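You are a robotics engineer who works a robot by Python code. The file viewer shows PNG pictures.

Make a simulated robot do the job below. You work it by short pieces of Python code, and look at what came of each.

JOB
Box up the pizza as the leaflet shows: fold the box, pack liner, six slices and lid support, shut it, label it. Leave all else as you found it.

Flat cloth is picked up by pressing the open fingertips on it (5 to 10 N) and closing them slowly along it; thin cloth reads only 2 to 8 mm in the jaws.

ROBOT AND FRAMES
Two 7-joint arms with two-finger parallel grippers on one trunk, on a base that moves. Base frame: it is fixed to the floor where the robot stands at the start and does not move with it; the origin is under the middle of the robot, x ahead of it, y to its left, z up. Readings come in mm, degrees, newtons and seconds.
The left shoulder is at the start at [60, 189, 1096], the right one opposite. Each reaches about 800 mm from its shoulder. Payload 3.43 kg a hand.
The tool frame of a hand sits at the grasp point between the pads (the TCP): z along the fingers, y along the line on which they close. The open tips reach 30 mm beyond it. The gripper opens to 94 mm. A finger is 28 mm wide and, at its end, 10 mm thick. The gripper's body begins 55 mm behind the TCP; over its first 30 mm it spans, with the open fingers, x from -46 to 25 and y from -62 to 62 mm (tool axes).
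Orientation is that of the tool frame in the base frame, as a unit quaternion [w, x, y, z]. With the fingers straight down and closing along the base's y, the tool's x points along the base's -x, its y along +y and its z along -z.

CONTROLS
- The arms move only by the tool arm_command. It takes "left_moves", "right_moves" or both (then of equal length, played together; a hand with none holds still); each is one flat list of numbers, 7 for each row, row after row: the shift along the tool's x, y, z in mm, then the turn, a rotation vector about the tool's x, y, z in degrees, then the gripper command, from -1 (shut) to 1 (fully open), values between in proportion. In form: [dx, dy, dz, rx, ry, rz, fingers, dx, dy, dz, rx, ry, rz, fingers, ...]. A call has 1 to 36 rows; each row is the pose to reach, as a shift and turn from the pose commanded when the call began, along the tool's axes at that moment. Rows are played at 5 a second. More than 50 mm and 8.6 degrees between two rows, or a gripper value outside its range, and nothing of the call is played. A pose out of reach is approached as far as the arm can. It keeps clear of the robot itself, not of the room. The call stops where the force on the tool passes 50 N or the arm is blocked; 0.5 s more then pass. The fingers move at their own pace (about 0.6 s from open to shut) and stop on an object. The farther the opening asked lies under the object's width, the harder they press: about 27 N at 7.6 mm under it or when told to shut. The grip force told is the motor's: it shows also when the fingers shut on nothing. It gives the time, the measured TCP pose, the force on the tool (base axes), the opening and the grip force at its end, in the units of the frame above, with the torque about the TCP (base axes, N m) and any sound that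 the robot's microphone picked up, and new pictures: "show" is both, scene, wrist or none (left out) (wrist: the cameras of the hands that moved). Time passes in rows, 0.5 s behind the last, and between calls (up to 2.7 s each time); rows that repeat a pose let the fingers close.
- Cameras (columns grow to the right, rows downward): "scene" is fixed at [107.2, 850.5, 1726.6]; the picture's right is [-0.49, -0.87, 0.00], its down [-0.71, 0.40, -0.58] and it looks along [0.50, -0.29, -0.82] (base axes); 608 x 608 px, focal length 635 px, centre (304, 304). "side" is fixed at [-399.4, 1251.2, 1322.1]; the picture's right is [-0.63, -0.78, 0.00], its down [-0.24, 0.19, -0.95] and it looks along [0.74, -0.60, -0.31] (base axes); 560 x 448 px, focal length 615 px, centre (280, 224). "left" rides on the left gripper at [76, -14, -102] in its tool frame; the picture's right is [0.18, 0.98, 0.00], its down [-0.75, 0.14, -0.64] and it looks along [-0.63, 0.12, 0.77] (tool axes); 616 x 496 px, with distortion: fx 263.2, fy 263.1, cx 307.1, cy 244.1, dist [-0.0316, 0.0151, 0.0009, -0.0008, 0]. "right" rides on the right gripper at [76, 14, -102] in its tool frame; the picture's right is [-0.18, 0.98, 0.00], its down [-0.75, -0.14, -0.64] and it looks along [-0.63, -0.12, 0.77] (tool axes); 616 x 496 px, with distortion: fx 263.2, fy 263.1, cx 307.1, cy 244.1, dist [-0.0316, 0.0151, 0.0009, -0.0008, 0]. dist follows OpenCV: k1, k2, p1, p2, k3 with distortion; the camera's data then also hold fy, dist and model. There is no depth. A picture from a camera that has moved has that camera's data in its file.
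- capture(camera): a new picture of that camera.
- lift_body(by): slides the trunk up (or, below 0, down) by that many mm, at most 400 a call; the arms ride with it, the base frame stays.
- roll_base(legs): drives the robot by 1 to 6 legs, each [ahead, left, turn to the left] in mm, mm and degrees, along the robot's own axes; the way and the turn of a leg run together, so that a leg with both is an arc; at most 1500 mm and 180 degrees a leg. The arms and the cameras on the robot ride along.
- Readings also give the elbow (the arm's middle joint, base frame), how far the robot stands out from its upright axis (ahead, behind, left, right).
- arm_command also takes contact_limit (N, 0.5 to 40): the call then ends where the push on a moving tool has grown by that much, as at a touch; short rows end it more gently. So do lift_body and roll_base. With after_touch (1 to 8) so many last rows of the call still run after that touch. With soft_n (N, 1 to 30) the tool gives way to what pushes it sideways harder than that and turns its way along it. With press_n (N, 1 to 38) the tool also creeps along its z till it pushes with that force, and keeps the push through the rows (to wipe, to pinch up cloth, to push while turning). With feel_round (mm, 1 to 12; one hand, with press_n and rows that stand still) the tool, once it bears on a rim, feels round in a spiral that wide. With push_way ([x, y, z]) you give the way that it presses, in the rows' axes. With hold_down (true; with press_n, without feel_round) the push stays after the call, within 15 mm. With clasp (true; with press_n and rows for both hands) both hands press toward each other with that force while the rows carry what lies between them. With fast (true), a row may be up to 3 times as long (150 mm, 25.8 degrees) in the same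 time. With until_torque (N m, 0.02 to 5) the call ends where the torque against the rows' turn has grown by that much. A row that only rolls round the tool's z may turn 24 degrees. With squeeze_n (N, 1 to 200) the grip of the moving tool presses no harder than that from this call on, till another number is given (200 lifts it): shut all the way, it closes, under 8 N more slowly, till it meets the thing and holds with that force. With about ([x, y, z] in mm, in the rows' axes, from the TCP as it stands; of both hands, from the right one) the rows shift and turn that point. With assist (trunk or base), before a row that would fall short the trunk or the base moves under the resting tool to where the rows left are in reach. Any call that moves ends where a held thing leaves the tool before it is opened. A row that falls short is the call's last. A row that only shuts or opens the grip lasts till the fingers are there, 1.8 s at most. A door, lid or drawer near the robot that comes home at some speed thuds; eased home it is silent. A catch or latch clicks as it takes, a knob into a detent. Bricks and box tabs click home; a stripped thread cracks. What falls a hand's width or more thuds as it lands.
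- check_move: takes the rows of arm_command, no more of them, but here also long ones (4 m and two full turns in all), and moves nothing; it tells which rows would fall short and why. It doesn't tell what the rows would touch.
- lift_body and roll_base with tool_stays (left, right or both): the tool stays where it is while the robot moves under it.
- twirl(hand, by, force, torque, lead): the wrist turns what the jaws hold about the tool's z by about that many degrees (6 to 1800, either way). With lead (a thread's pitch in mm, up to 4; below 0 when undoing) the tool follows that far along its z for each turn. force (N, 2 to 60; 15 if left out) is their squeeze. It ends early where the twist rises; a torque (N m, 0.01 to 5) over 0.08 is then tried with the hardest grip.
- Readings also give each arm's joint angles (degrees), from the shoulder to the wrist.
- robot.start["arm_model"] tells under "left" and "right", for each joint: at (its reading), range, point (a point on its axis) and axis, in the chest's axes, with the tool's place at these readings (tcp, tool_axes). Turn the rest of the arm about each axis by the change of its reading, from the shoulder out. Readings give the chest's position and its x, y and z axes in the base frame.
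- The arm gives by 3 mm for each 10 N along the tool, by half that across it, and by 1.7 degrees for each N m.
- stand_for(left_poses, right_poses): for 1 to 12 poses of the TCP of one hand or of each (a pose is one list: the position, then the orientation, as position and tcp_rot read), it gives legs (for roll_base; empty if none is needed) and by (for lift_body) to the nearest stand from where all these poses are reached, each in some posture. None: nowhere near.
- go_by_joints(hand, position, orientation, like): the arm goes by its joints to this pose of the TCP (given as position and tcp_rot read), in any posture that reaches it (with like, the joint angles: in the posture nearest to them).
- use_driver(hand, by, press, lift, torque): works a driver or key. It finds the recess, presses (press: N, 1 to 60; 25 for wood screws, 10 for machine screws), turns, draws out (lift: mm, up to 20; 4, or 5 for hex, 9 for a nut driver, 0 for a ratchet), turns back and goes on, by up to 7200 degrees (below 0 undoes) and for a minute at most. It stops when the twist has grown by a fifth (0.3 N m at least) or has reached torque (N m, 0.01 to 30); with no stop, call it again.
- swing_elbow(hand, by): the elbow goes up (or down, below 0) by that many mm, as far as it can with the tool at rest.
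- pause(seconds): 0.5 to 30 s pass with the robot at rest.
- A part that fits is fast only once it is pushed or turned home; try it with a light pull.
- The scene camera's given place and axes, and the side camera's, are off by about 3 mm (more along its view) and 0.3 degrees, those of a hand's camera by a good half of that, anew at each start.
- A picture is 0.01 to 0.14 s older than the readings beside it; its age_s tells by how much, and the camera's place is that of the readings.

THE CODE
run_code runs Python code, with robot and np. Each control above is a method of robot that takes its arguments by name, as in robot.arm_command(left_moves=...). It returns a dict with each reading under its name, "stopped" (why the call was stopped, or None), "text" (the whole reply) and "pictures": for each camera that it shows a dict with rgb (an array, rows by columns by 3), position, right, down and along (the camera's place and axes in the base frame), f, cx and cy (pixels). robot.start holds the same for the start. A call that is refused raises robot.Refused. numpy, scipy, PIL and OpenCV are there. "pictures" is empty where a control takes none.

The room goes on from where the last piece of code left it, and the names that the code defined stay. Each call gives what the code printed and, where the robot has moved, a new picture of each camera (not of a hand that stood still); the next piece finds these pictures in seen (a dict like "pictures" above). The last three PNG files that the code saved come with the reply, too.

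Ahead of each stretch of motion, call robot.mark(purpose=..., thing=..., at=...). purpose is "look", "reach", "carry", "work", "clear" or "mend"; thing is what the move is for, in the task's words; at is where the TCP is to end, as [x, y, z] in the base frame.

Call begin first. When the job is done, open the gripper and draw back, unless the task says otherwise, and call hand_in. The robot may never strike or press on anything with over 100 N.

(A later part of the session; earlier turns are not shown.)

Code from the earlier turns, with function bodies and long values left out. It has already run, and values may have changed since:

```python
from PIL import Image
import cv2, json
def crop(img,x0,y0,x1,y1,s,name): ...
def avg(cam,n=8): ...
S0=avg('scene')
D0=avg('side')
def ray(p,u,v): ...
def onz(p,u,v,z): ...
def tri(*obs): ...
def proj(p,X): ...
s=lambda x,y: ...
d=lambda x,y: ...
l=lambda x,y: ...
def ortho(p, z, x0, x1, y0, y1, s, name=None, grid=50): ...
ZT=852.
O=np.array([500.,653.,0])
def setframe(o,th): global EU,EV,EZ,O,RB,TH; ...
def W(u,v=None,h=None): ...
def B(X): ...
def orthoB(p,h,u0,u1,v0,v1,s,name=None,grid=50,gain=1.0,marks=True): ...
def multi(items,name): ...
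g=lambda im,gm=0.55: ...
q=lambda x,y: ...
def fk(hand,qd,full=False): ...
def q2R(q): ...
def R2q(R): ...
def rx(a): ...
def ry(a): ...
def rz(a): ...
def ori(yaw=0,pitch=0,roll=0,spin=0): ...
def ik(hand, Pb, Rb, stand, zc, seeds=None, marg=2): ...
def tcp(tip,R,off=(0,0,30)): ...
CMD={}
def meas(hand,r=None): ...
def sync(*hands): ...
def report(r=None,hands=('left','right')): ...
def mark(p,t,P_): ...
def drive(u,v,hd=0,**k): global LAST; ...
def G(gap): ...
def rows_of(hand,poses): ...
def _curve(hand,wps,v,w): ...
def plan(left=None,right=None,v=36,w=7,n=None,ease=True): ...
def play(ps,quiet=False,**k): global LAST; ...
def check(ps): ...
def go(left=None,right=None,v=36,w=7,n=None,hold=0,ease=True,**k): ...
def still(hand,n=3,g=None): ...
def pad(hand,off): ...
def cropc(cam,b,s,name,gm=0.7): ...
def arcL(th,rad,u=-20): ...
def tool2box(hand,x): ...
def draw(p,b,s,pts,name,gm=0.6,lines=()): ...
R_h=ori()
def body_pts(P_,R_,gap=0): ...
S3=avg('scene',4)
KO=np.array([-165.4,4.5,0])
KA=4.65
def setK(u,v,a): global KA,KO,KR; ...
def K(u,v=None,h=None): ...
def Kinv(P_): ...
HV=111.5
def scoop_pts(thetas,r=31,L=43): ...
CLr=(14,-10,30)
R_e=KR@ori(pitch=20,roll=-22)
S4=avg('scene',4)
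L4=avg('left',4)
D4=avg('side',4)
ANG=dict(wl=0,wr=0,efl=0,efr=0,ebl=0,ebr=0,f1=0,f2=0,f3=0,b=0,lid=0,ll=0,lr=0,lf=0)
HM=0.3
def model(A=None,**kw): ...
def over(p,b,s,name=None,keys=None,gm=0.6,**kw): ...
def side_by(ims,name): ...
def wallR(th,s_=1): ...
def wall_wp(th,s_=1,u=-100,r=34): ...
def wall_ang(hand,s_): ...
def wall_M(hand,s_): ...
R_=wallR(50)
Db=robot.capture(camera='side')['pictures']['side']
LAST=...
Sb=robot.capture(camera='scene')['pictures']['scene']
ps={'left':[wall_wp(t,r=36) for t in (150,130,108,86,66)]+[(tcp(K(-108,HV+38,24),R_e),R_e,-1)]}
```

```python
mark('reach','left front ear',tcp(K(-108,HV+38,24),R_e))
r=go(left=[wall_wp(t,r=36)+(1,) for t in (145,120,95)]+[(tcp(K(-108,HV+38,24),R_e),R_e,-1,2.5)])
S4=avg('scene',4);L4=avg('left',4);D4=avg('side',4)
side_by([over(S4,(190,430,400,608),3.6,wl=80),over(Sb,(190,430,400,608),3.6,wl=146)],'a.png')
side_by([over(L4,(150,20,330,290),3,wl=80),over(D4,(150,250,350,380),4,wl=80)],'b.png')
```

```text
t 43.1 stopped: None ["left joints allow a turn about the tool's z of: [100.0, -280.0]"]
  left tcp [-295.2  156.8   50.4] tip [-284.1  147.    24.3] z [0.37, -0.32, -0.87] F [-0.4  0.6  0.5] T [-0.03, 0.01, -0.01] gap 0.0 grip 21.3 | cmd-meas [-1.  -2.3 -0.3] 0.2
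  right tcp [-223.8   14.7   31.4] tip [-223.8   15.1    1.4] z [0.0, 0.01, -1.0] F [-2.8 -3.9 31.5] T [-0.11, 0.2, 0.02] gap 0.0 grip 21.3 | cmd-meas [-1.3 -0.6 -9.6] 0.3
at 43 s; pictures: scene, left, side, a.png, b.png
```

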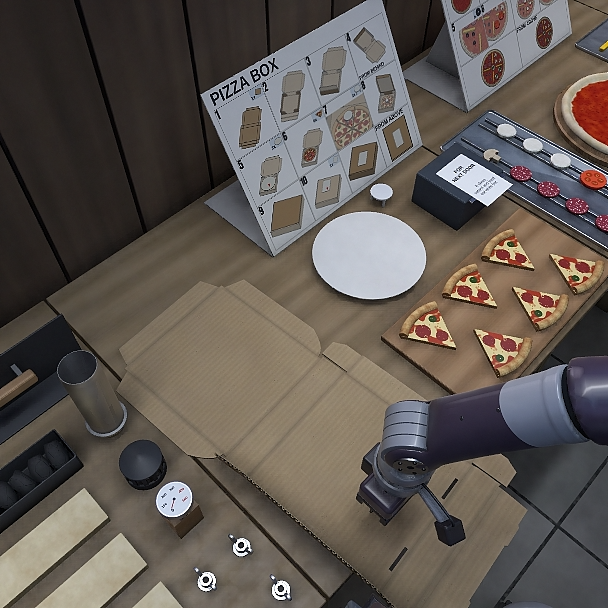

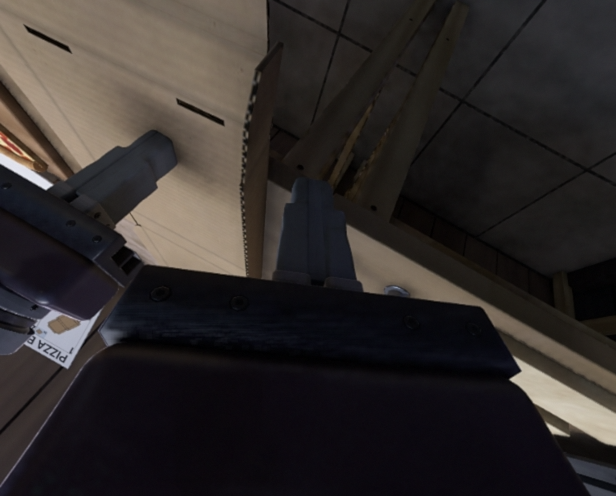

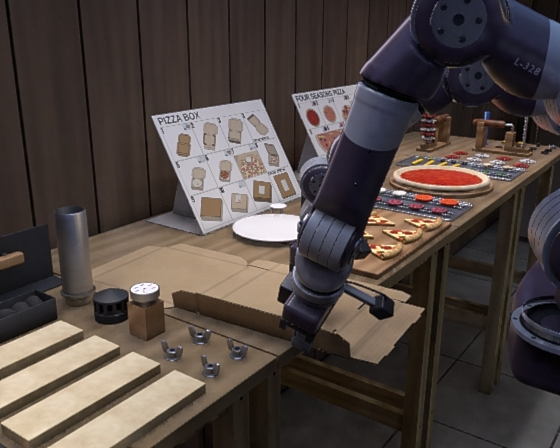

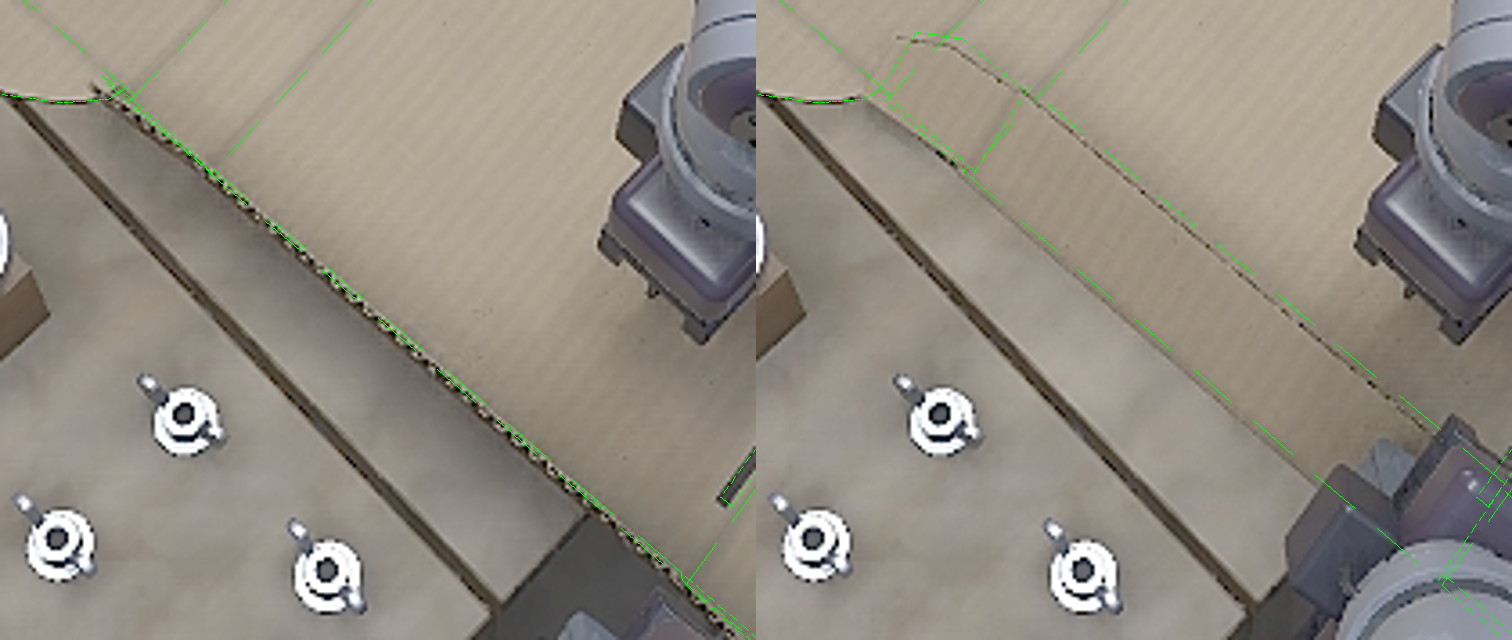

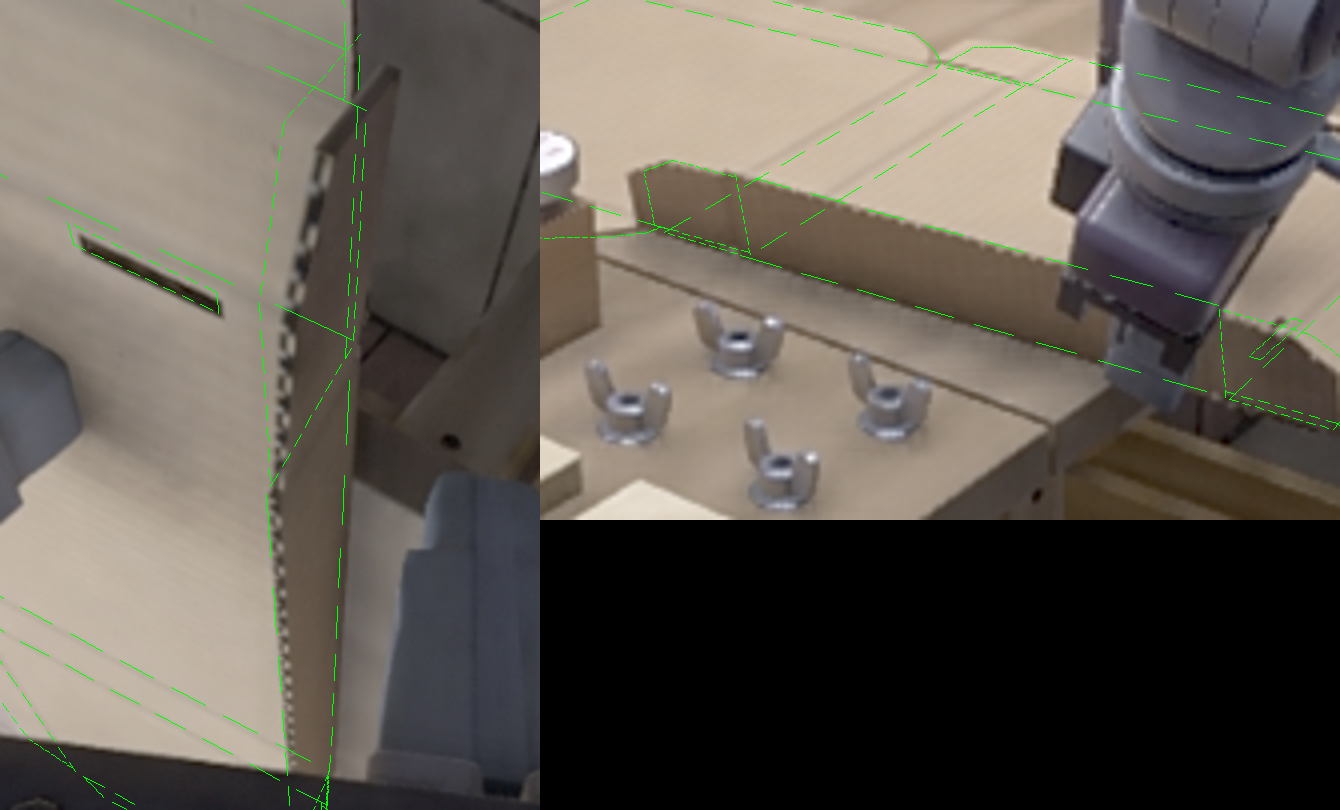

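```python
X,e=tri((S0,174.3,499.5),(D0,40+346/3.3,170+391/3.3)); print('thermo top',B(X),e)
X,e=tri((S0,50+82/3,200+502/3),(D0,40+100/3.3,170+130/3.3)); print('tube top',B(X),e)
ANG['wl']=78
def ear_path(s_,e_,R_,href=28,htip=13,final=(30.5,20.5,-3)):
    """s_: +1 left wall, -1 right wall; e_: -1 front ear, +1 back ear. a: from the ear's crease into the box, b: inward from the wall"""
    pts=[(-36,-12,-12),(-36,0,-14),(-34,13,-18),(-27,24,-22),(-15,32,-22),(-1,35,-22),(12,34,-20),(23,30,-14),(29,24,-7),final]
    pts[0]=(-36,-28,-28); pts[1]=(-36,-14,-24)
    out=[]
    for a_,bp,bo in pts:
        gap=max(bp-bo,0); vc=114-(bp+bo)/2; uc=e_*(113.5-a_+14)
        zb=KR.T@R_[:,2]; tip=np.array([uc,s_*vc,href])+zb*(href-htip)/-zb[2]
        out.append((tcp(K(tip),R_),R_,G(gap)))
    return out
R_f=KR@ori(); R_b=KR@ori(pitch=18)
ef=ear_path(1,-1,R_f); eb=ear_path(1,1,R_b,href=40,htip=15)
for p_ in ef+eb: print(Kinv(p_[0]+p_[1]@[0,0,30]),round((p_[2]+1)*47))
print(check({'left':ef+eb}))
print(body_pts(*eb[0][:2]).round(0))
```

```text
thermo top [-37.9 225.4  78.6] [0.7, 0.7]
tube top [146.9 215.1 172.1] [0.6, 0.6]
[-163.5  142.    13. ] 0
[-163.5  133.    13. ] 10
[-161.5  116.5   13. ] 31
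[-154.5  113.    13. ] 46
[-142.5  109.    13. ] 54
[-128.5  107.5   13. ] 57
[-115.5  107.    13. ] 54
[-104.5  106.    13. ] 44
[-98.5 105.5  13. ] 31
[-97.  105.2  13. ] 24
[171.6 142.   15. ] 0
[171.6 133.   15. ] 10
[169.6 116.5  15. ] 31
[162.6 113.   15. ] 46
[150.6 109.   15. ] 54
[136.6 107.5  15. ] 57
[123.6 107.   15. ] 54
[112.6 106.   15. ] 44
[106.6 105.5  15. ] 31
[105.1 105.2  15. ] 24
every row is in reach
[[ 16. 107. 110.]
 [  7. 106. 139.]
 [  7. 216. 110.]
 [ -2. 215. 139.]
 [-51. 101.  88.]
 [-61. 100. 117.]
 [-60. 211.  88.]
 [-69. 210. 117.]]
at 43 s; pictures: scene, side
```

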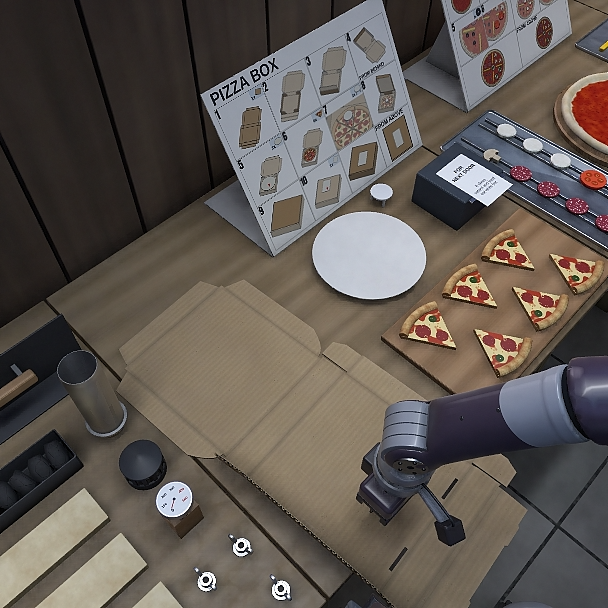

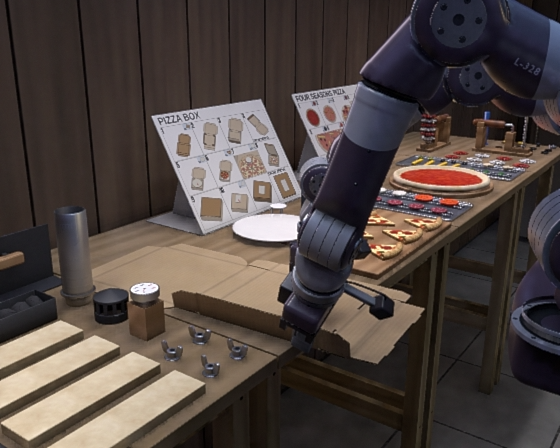

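```python
R_hk=KR@ori()
CMD['right']=meas('right')
mark('reach','left front ear',ef[0][0])
r=go(left=[(tcp(K(-135,152,22),KR@ori(pitch=10,roll=-11)),KR@ori(pitch=10,roll=-11),-1),ef[0]],
     right=[(tcp(K(-58,10,18),R_h),R_h,-1,1.5),(tcp(K(-55,-50,14),R_hk),R_hk,-1,2),(tcp(K(-55,-62,8),R_hk),R_hk,-1,1),(tcp(K(-55,-62,2.5),R_hk),R_hk,-1,1)])
r=play(still('right',3),press_n=14,hold_down=True)
mark('work','fold the left front ear in',ef[-1][0])
r=play({'left':ef[1:]+[ef[-1]]})
L5=avg('left',3);S5=avg('scene',3);R5=avg('right',3)
side_by([over(L5,(180,60,440,290),3,wl=86,efl=148),over(S5,(250,480,420,608),4,wl=86,efl=148)],'a.png')
```

```text
t 45.5 stopped: None ["left joints allow a turn about the tool's z of: [170.0, -170.0]", "right joints allow a turn about the tool's z of: [150.0, -190.0]"]
  left tcp [-338.6  134.9   43.7] tip [-338.6  134.9   13.7] z [-0.0, -0.0, -1.0] F [-0.1  0.5  0.2] T [0.02, 0.01, -0.02] gap 0.0 grip 21.0 | cmd-meas [-1.3 -2.1 -0.7] 0.2
  right tcp [-213.9  -57.2   31.7] tip [-213.7  -56.6    1.7] z [0.01, 0.02, -1.0] F [-1.7 14.  28.8] T [0.4, 0.23, -0.1] gap 0.0 grip 21.2 | cmd-meas [-1.3 -4.6  0.8] 1.1
t 46.4 stopped: None ["right joints allow a turn about the tool's z of: [150.0, -190.0]"]
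  left tcp [-338.1  135.1   43.1] tip [-338.2  135.1   13.1] z [-0.0, -0.0, -1.0] F [-1.2  1.3  0.4] T [0.02, -0.01, 0.0] gap 0.0 grip 21.1 | cmd-meas [-1.7 -2.3 -0.1] 0.2
  right tcp [-214.1  -59.9   30.4] tip [-214.1  -59.5    0.4] z [0.0, 0.01, -1.0] F [ 1.  10.  13.4] T [0.27, 0.05, -0.05] gap 0.0 grip 21.3 | cmd-meas [-0.1 -1.5 -4. ] 0.0
t 49.4 stopped: None ["left joints allow a turn about the tool's z of: [180.0, -160.0]"]
  left tcp [-271.5  102.5   44.8] tip [-271.6  102.5   14.8] z [-0.0, -0.0, -1.0] F [ 0.3  0.3 -0.2] T [-0.03, 0.03, 0.0] gap 23.2 grip 0.1 | cmd-meas [ 0.9 -1.  -1.8] 0.2
  right tcp [-214.2  -60.3   30.4] tip [-214.1  -60.     0.4] z [0.0, 0.01, -1.0] F [ 1.1  7.5 13.9] T [0.22, 0.07, -0.06] gap 0.0 grip 21.4 | cmd-meas [-0.  -1.1 -4. ] 0.2
at 49 s; pictures: scene, right, left, side, a.png
```

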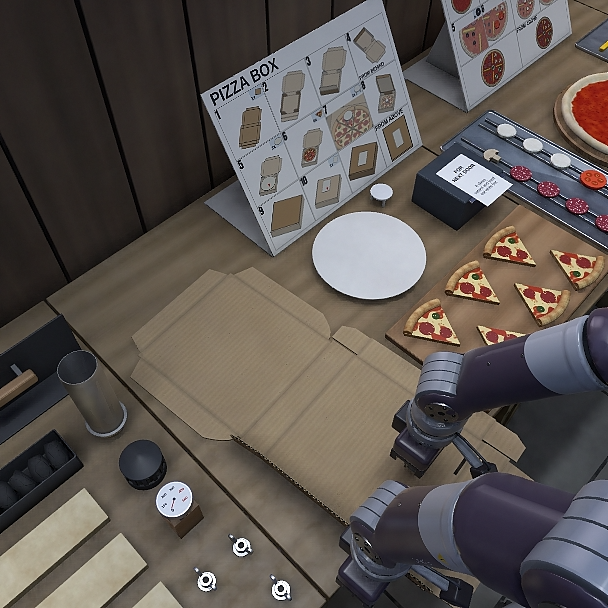

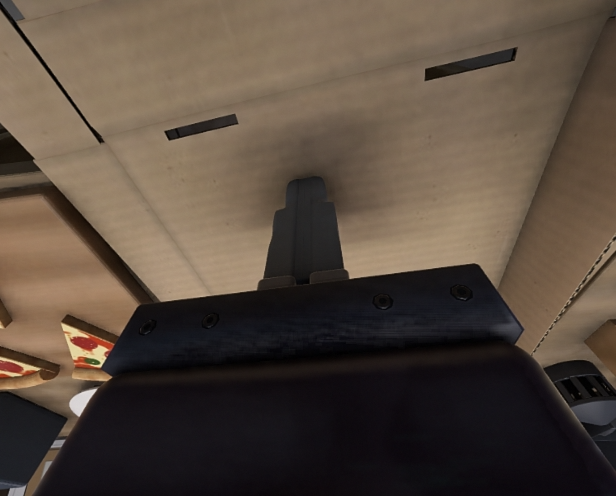

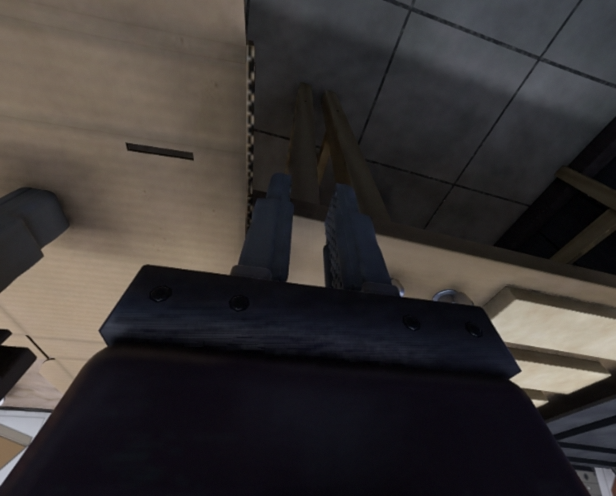

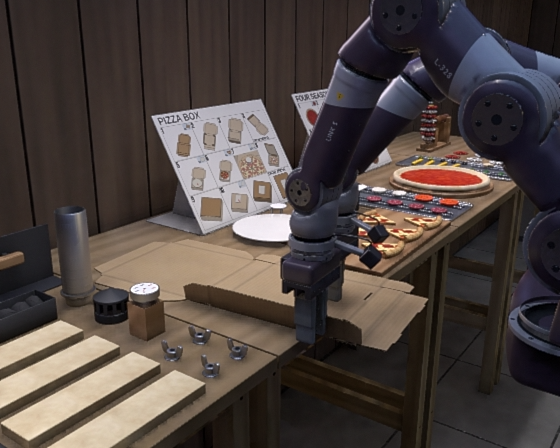

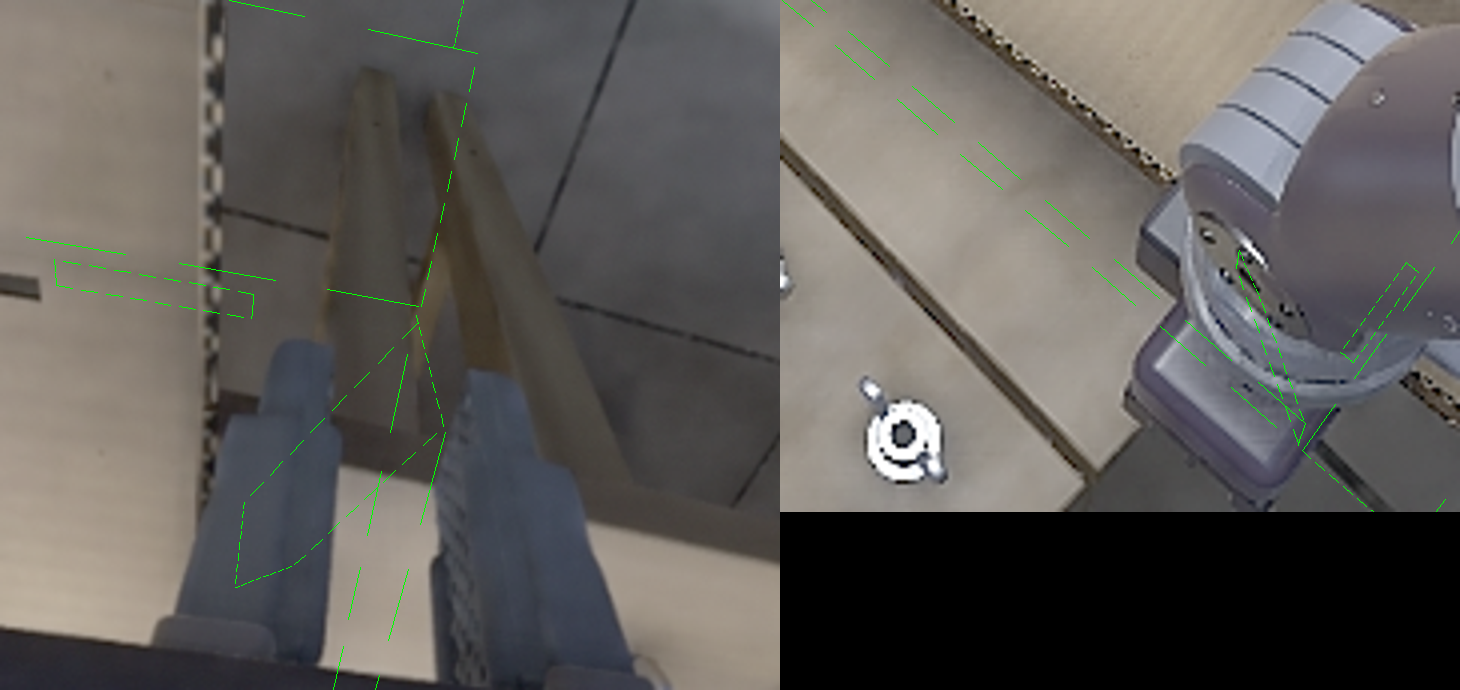

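```python
S6=avg('scene',6);R6=avg('right',6);L6=avg('left',6);D6=avg('side',4)
orthoB(S6,1.6,-400,280,-420,260,2,'a.png',gain=1.5);
a=orthoB(R6,1.6,-330,-150,-220,110,4,gain=1.5,grid=10,marks=False);b=orthoB(L6,1.6,-400,-220,-140,190,4,gain=1.5,grid=10,marks=False)
Image.fromarray(np.vstack([a,b])).save('b.png')
```

```text
at 49 s; pictures: a.png, b.png
```

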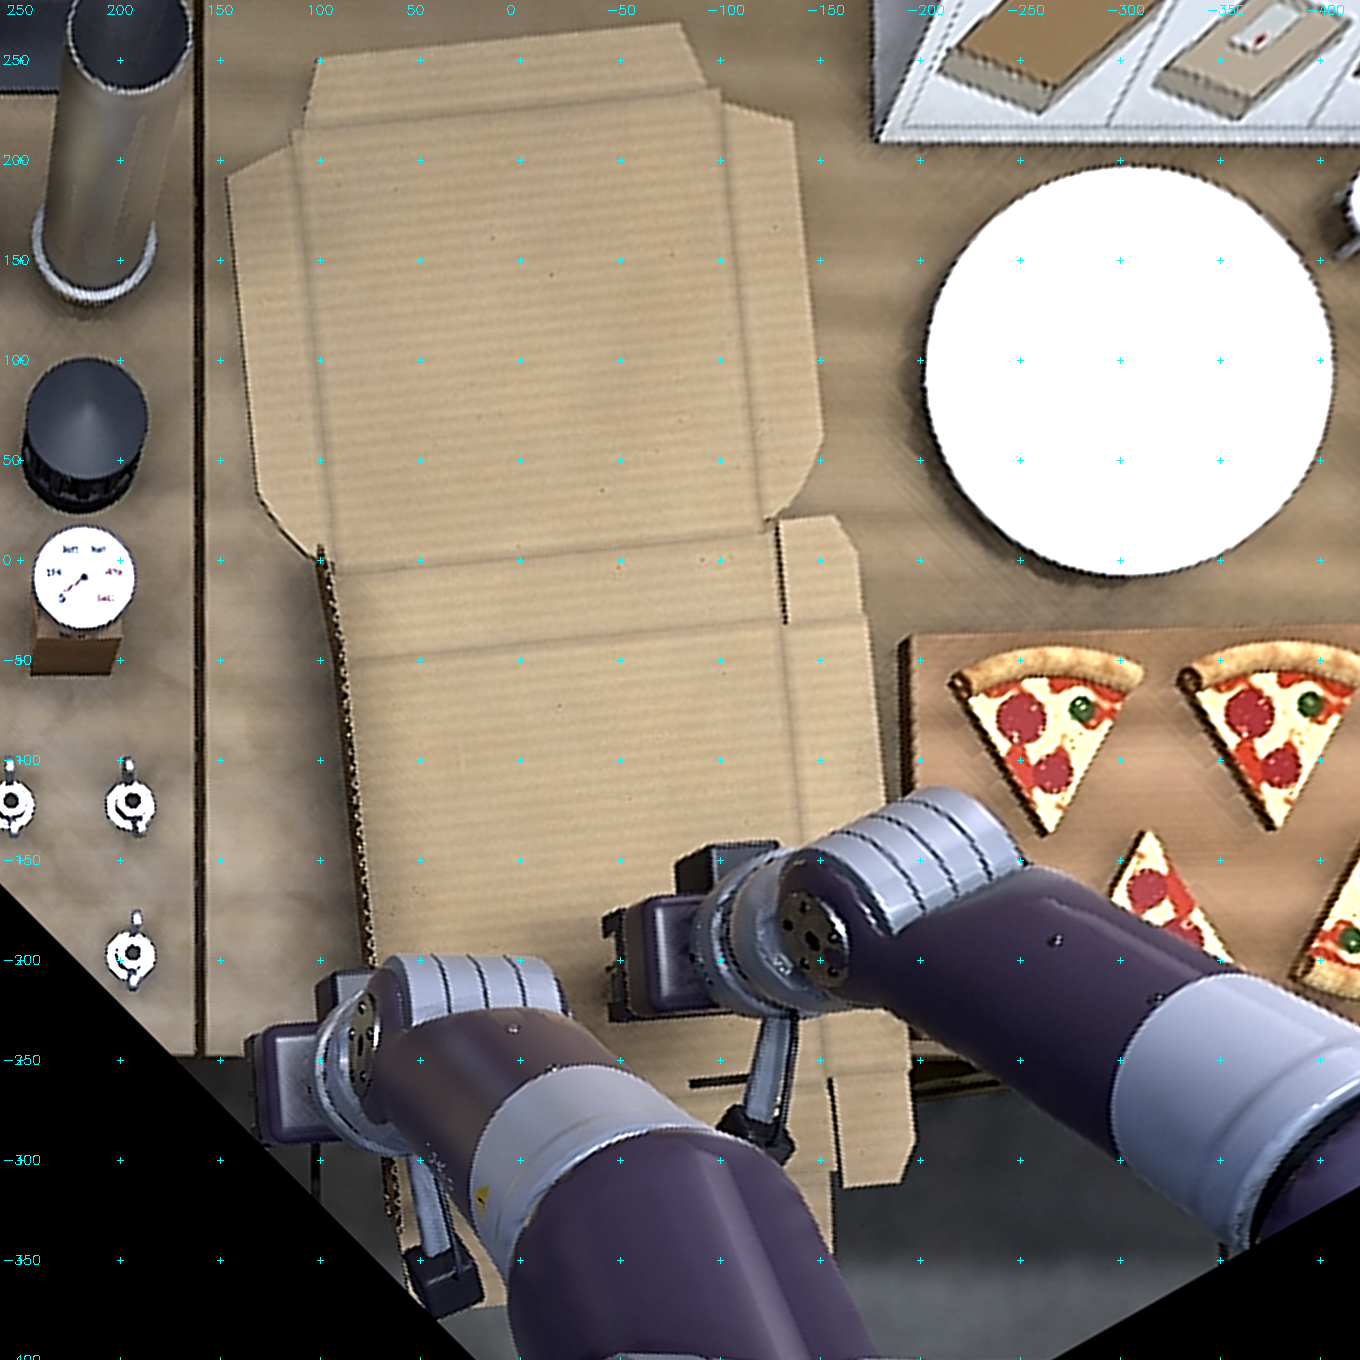

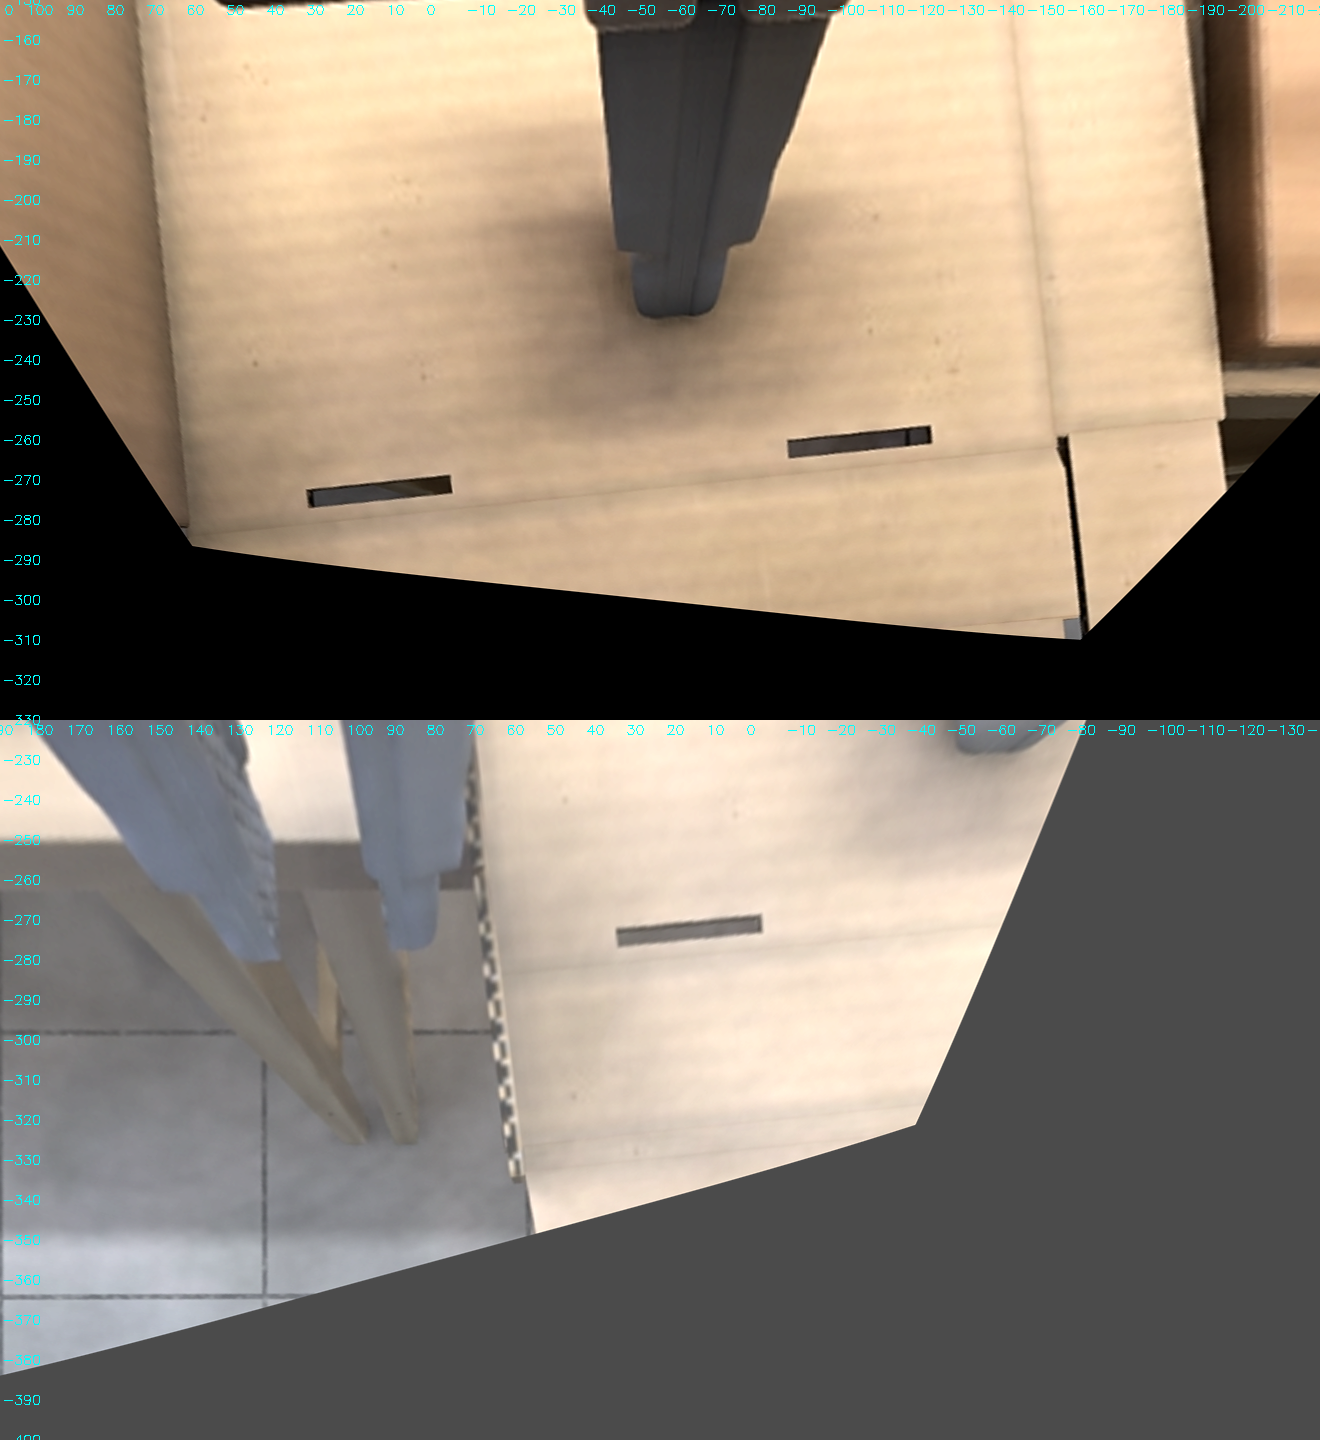

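```python
HV=111.; setK(-157.2,-33.9,5.9)
R_f=KR@ori(); R_b=KR@ori(pitch=18)
ef=ear_path(1,-1,R_f)
mark('mend','fold the left front ear in',ef[-1][0])
P0=CMD['left'][0]
ps={'left':[(P0*.6+ef[0][0]*.4+[0,2,0],R_f,-0.8),(P0*.2+ef[0][0]*.8+[0,0,0],R_f,-1)]+ef+[ef[-1]]}
r=play(ps)
L5=avg('left',3);S5=avg('scene',3);R5=avg('right',3)
side_by([over(L5,(180,60,440,290),3,wl=86,efl=148),over(R5,(400,0,616,300),3,wl=86,efl=148)],'a.png')
```

```text
t 52.4 stopped: None ["left joints allow a turn about the tool's z of: [180.0, -160.0]"]
  left tcp [-262.1   61.7   43. ] tip [-262.1   61.8   13. ] z [0.0, 0.0, -1.0] F [-2.   1.1 -1. ] T [-0.0, 0.02, -0.02] gap 21.3 grip 0.5 | cmd-meas [-2.4 -0.8  0. ] 0.3
  right tcp [-212.4  -62.3   30.8] tip [-212.3  -62.1    0.8] z [0.0, 0.01, -1.0] F [ 4.2  3.3 15.4] T [0.09, 0.01, -0.07] gap 0.0 grip 21.5 | cmd-meas [-1.9  1.  -4.4] 0.3
at 52 s; pictures: scene, left, side, a.png
```

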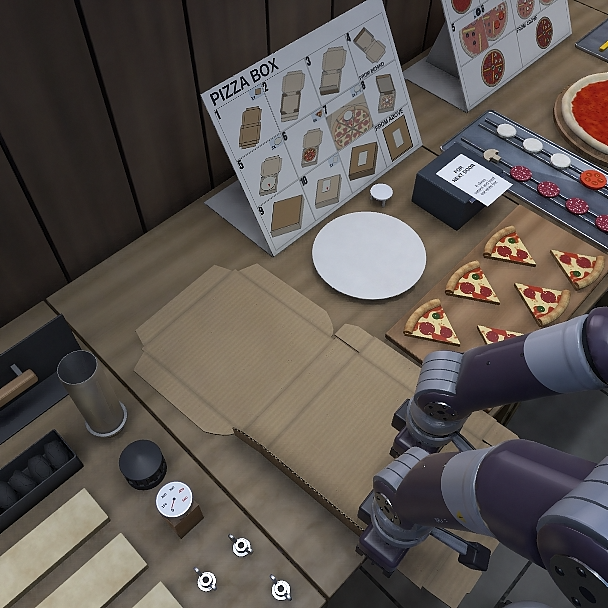

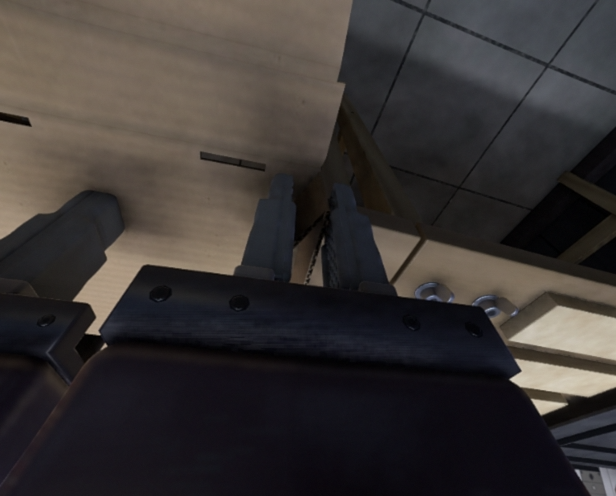

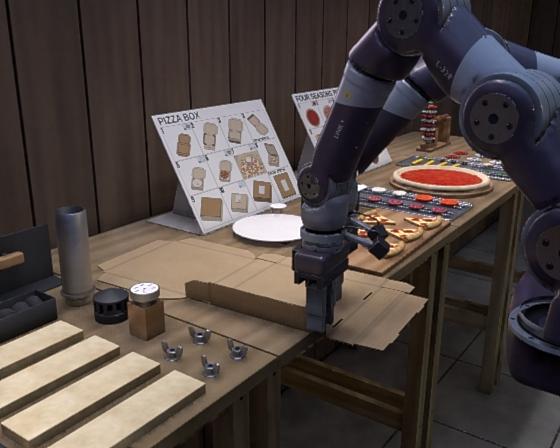

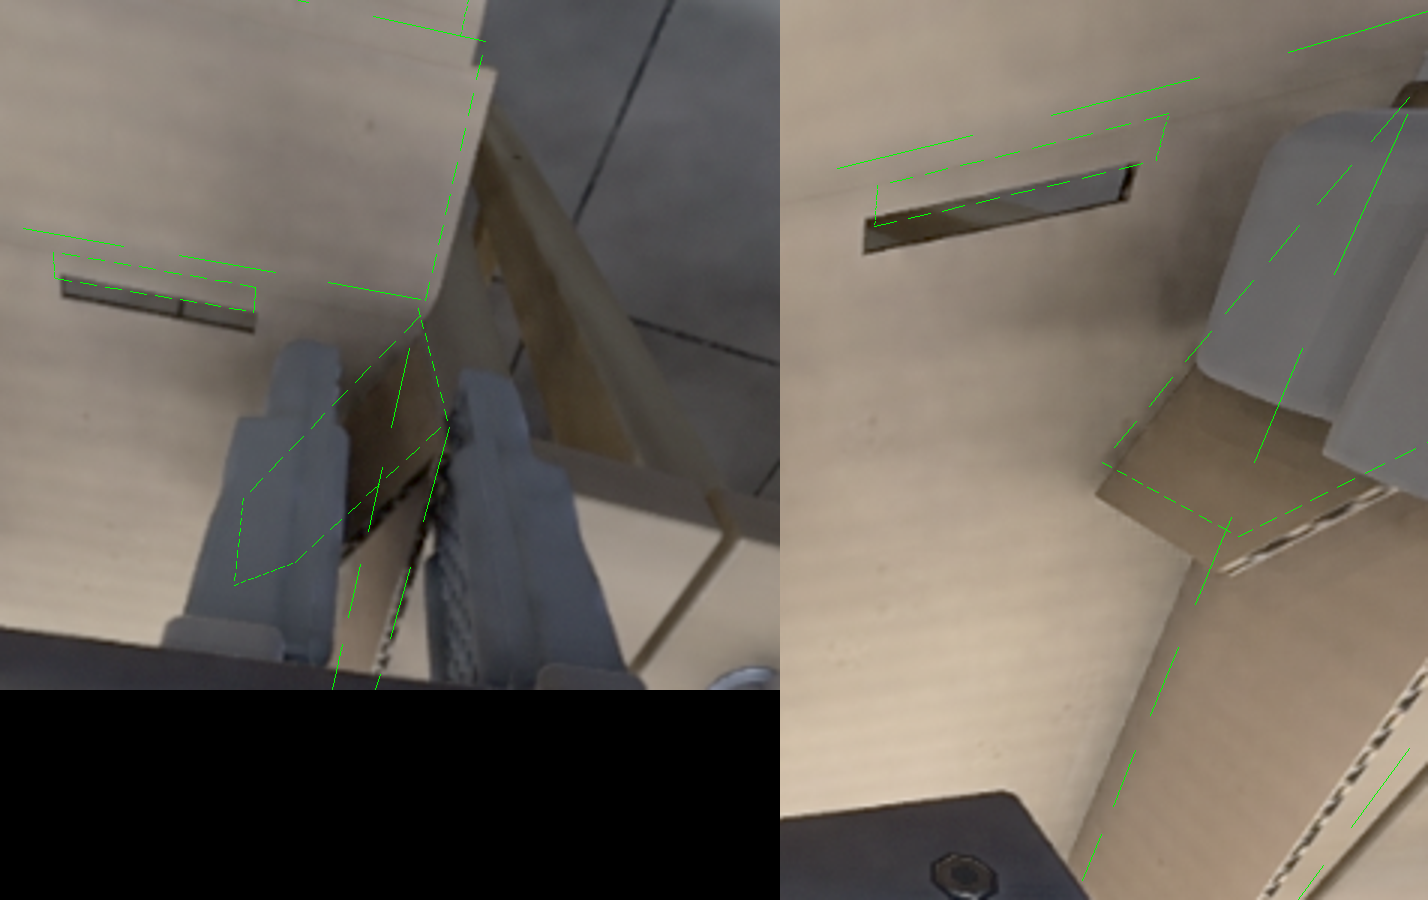

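```python
from scipy.optimize import minimize
def hp(p,s1=0.8,s2=3.5):
    a=cv2.cvtColor(p['rgb'],cv2.COLOR_RGB2GRAY).astype(np.float32); a=np.log(a+8)
    return cv2.GaussianBlur(a,(0,0),s1)-cv2.GaussianBlur(a,(0,0),s2)
def samp(p,img,pose,U,V,h=1.3):
    R_=rz(pose[2]); X=np.stack([U,V,0*U],-1)@R_.T+[pose[0],pose[1],h]
    Xw=O+X[...,0:1]*EU+X[...,1:2]*EV+EZ*(ZT+X[...,2:3]); uv=(proj(p,Xw)-.5).astype(np.float32)
    return cv2.remap(img,uv[...,0],uv[...,1],cv2.INTER_LINEAR,borderValue=0)
def fit_scene(p,guess,reg=(110,425,-150,150),quiet=False):
    U,V=np.meshgrid(np.arange(reg[0],reg[1],1.),np.arange(reg[2],reg[3],1.),indexing='ij'); x=np.array(guess,float)
    for s1,s2 in((2.5,8),(0.8,3.5)):
        T=np.clip(samp(S0,hp(S0,s1,s2),(0,0,0),U,V),-.08,.08); I=np.clip(hp(p,s1,s2),-.08,.08); T=T-T.mean()
        def f(x):
            a=samp(p,I,x,U,V);a=a-a.mean(); return -(a*T).sum()/np.sqrt((a*a).sum()*(T*T).sum())
        res=minimize(f,x,method='Nelder-Mead',options=dict(initial_simplex=x+np.r_[np.zeros((1,3)),np.diag([s1*1.5,s1*1.5,s1*.4])],xatol=.02,fatol=1e-5)); x=res.x
    if not quiet: print('scene fit',np.round(x,2).tolist(),round(-res.fun,2))
    return x
x6=fit_scene(S6,(-157,-34,5.9)); x5=fit_scene(S5,x6); fit_scene(S3,(-165,5,4.6))
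SOFF=np.array([-157.2,-33.9,5.9])-x6; print(SOFF)
```

```text
scene fit [-156.92, -30.86, 5.66] 0.77
scene fit [-154.32, -33.39, 4.36] 0.75
scene fit [-165.54, 5.92, 4.48] 0.79
[-0.3 -3.   0.2]
at 52 s; pictures: none, as the robot has not moved
```

```python
SOFF=np.array([0,-2.5,0.1])
def track(n=3,**k):
    global SN
    SN=avg('scene',n); x=fit_scene(SN,np.array([KO[0],KO[1],KA])-SOFF,**k)+SOFF; setK(*x); return x
setK(*(x5+SOFF))
mark('work','hold the box floor down',CMD['right'][0])
r=play(still('right',3),press_n=28,hold_down=True,quiet=True)
R_f=KR@ori(); R_b=KR@ori(pitch=18)
def earwp(s_,e_,R_,a_,bp,bo,href=28,htip=13):
    gap=max(bp-bo,0); vc=HV+2.5-(bp+bo)/2; uc=e_*(113.5-a_+14)
    zb=KR.T@R_[:,2]; tip=np.array([uc,s_*vc,href])+zb*(href-htip)/-zb[2]
    return (tcp(K(tip),R_),R_,G(gap))
mark('work','fold the left front ear in',earwp(1,-1,R_f,31,15,-2)[0])
r=play({'left':[earwp(1,-1,R_f,31,15,-2)]*2})
eb0=earwp(1,1,R_b,-32,-28,-28,40,17)
mark('reach','left back ear',eb0[0])
Rm=KR@ori(pitch=9)
r=go(left=[earwp(1,-1,R_f,22,32,-12,htip=20)+(1.5,),earwp(1,-1,R_f,6,36,-16,htip=38)+(1.3,),earwp(1,-1,R_f,2,34,-16,htip=62)+(1.2,),
   (tcp(K(10,138,66),Rm),Rm,-0.8),(tcp(K(140,145,50),R_b),R_b,-1),eb0+(1.5,)])
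track();R5=avg('right',3);L5=avg('left',3)
side_by([over(L5,(100,60,440,290),2.4,wl=80,efl=80),over(R5,(400,0,616,300),3,wl=80,efl=80)],'a.png')
```

```text
t 54.3 stopped: None ["left joints allow a turn about the tool's z of: [180.0, -70.0]"]
  left tcp [-259.3   64.2   42.8] tip [-259.3   64.3   12.8] z [0.0, 0.0, -1.0] F [-0.4  0.6  0.2] T [-0.02, -0.0, 0.03] gap 17.5 grip 0.7 | cmd-meas [ 0.5 -0.9  0.2] 0.1
  right tcp [-212.5  -62.3   30.7] tip [-212.3  -62.1    0.7] z [0.01, 0.01, -1.0] F [ 2.1  1.8 27.8] T [0.04, 0.12, -0.08] gap 0.0 grip 21.1 | cmd-meas [-0.1 -0.4 -9. ] 0.0
t 57.6 stopped: None ["left joints allow a turn about the tool's z of: [170.0, -160.0]"]
  left tcp [-10.  120.9  47.4] tip [ -0.8 121.7  18.9] z [0.31, 0.03, -0.95] F [ 0.5  0.5 -0.1] T [-0.02, 0.01, 0.01] gap 0.2 grip 21.3 | cmd-meas [ 1.9 -3.5 -1.9] 0.3
  right tcp [-212.5  -62.3   30.7] tip [-212.3  -62.1    0.7] z [0.01, 0.01, -1.0] F [ 2.   1.7 28.2] T [0.03, 0.11, -0.07] gap 0.0 grip 21.0 | cmd-meas [-0.1 -0.4 -9. ] 0.0
scene fit [-154.37, -33.16, 4.32] 0.53
Traceback (most recent call last):
  File "code34", line 22, in <module>
    side_by([over(L5,(100,60,440,290),2.4,wl=80,efl=80),over(R5,(400,0,616,300),3,wl=80,efl=80)],'a.png')
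             ~~~~^^^^^^^^^^^^^^^^^^^^^^^^^^^^^^^^^^^^^^
  File "code24", line 29, in over
    m=model(**kw); return draw(p,b,s,[],name,gm,lines=[v_ for k_,v_ in m.items() if not keys or k_ in keys])
                          ~~~~^^^^^^^^^^^^^^^^^^^^^^^^^^^^^^^^^^^^^^^^^^^^^^^^^^^^^^^^^^^^^^^^^^^^^^^^^^^^^^
  File "code14", line 12, in draw
    for t in np.arange(8)/8: cv2.line(im,f(A_+(B_-A_)*t),f(A_+(B_-A_)*(t+.08)),(0,255,0),1)
                             ~~~~~~~~^^^^^^^^^^^^^^^^^^^^^^^^^^^^^^^^^^^^^^^^^^^^^^^^^^^^^^
cv2.error: OpenCV(4.12.0) :-1: error: (-5:Bad argument) in function 'line'
> Overload resolution failed:
>  - Can't parse 'pt2'. Sequence item with index 0 has a wrong type
>  - Can't parse 'pt2'. Sequence item with index 0 has a wrong type
at 58 s; pictures: scene, left, side
```

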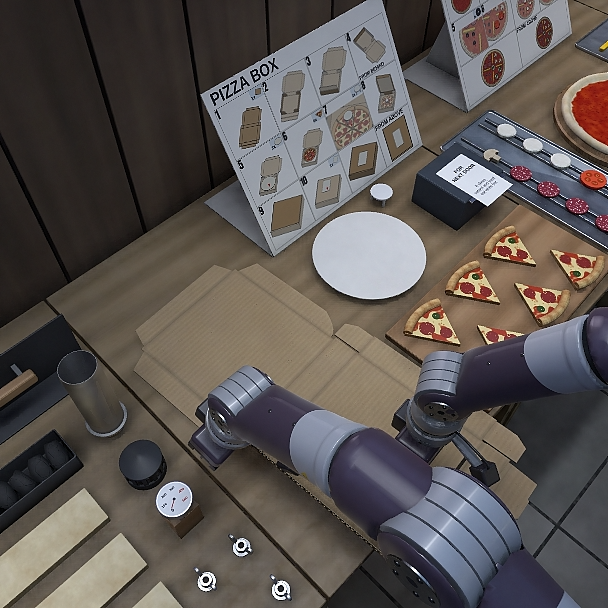

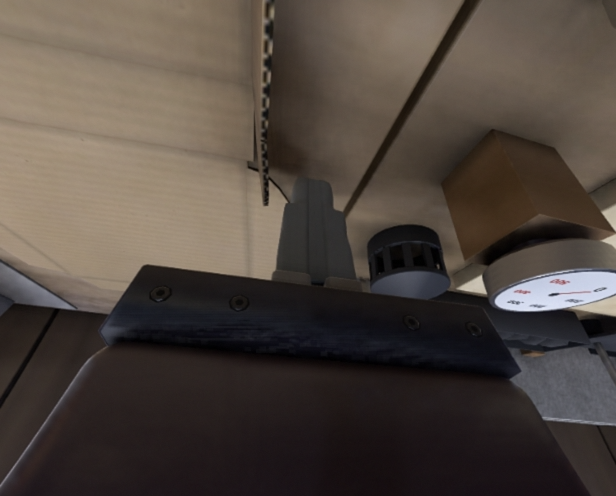

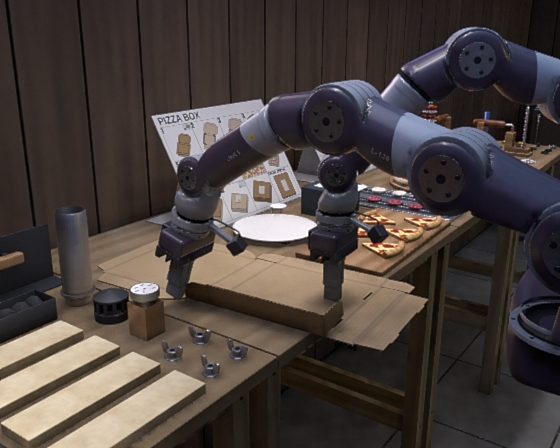

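```python
def draw(p,b,s,pts,name,gm=0.6,lines=()):
    im=np.array(Image.fromarray(g(p['rgb'],gm)).crop(b).resize((int((b[2]-b[0])*s),int((b[3]-b[1])*s)),Image.BICUBIC))
    def f(X):
        Xw=W(X);d_=Xw-p['position'];z=d_@p['along']
        if z<10 or z<0.45*np.linalg.norm(d_): return None
        return tuple(int(round(t)) for t in (proj(p,Xw)-np.array(b[:2]))*s)
    for X in pts:
        if f(X): cv2.circle(im,f(X),2,(255,0,0),-1)
    for ln in lines:
        for A_,B_ in zip(ln,ln[1:]):
            A_=np.array(A_,float);B_=np.array(B_,float)
            for t in np.arange(8)/8:
                a,c=f(A_+(B_-A_)*t),f(A_+(B_-A_)*(t+.08))
                if a and c: cv2.line(im,a,c,(0,255,0),1)
    if name: Image.fromarray(im).save(name)
    return im
D5=avg('side',3)
side_by([over(D5,(280,280,380,360),6,wl=80,efl=85),over(R5,(400,0,616,300),3,wl=80,efl=85)],'a.png')
EP=[(-32,-14,-24),(-31,13,-18),(-25,24,-22),(-14,32,-22),(-1,35,-22),(11,34,-20),(21,30,-14),(27,24,-7),(29,17,-2),(30,15,-2)]
eb=[earwp(1,1,R_b,*x,40,17) for x in EP]
mark('work','fold the left back ear in',eb[-1][0])
r=play({'left':eb})
L5=avg('left',3)
over(L5,(180,20,440,290),3,'b.png',wl=86,ebl=155);
```

```text
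t 59.8 stopped: None ["left joints allow a turn about the tool's z of: [180.0, -160.0]"]
  left tcp [-65.5  80.7  48.2] tip [-56.2  81.5  19.7] z [0.31, 0.03, -0.95] F [1.1 0.3 1.9] T [-0.03, 0.06, 0.03] gap 16.8 grip 0.2 | cmd-meas [-1.7 -2.4 -2.7] 0.1
  right tcp [-212.5  -62.3   30.7] tip [-212.4  -62.1    0.7] z [0.0, 0.01, -1.0] F [ 1.2  2.1 28.2] T [0.04, 0.11, -0.05] gap 0.0 grip 21.0 | cmd-meas [-0.1 -0.4 -9. ] 0.3
at 60 s; pictures: scene, left, side, a.png, b.png
```

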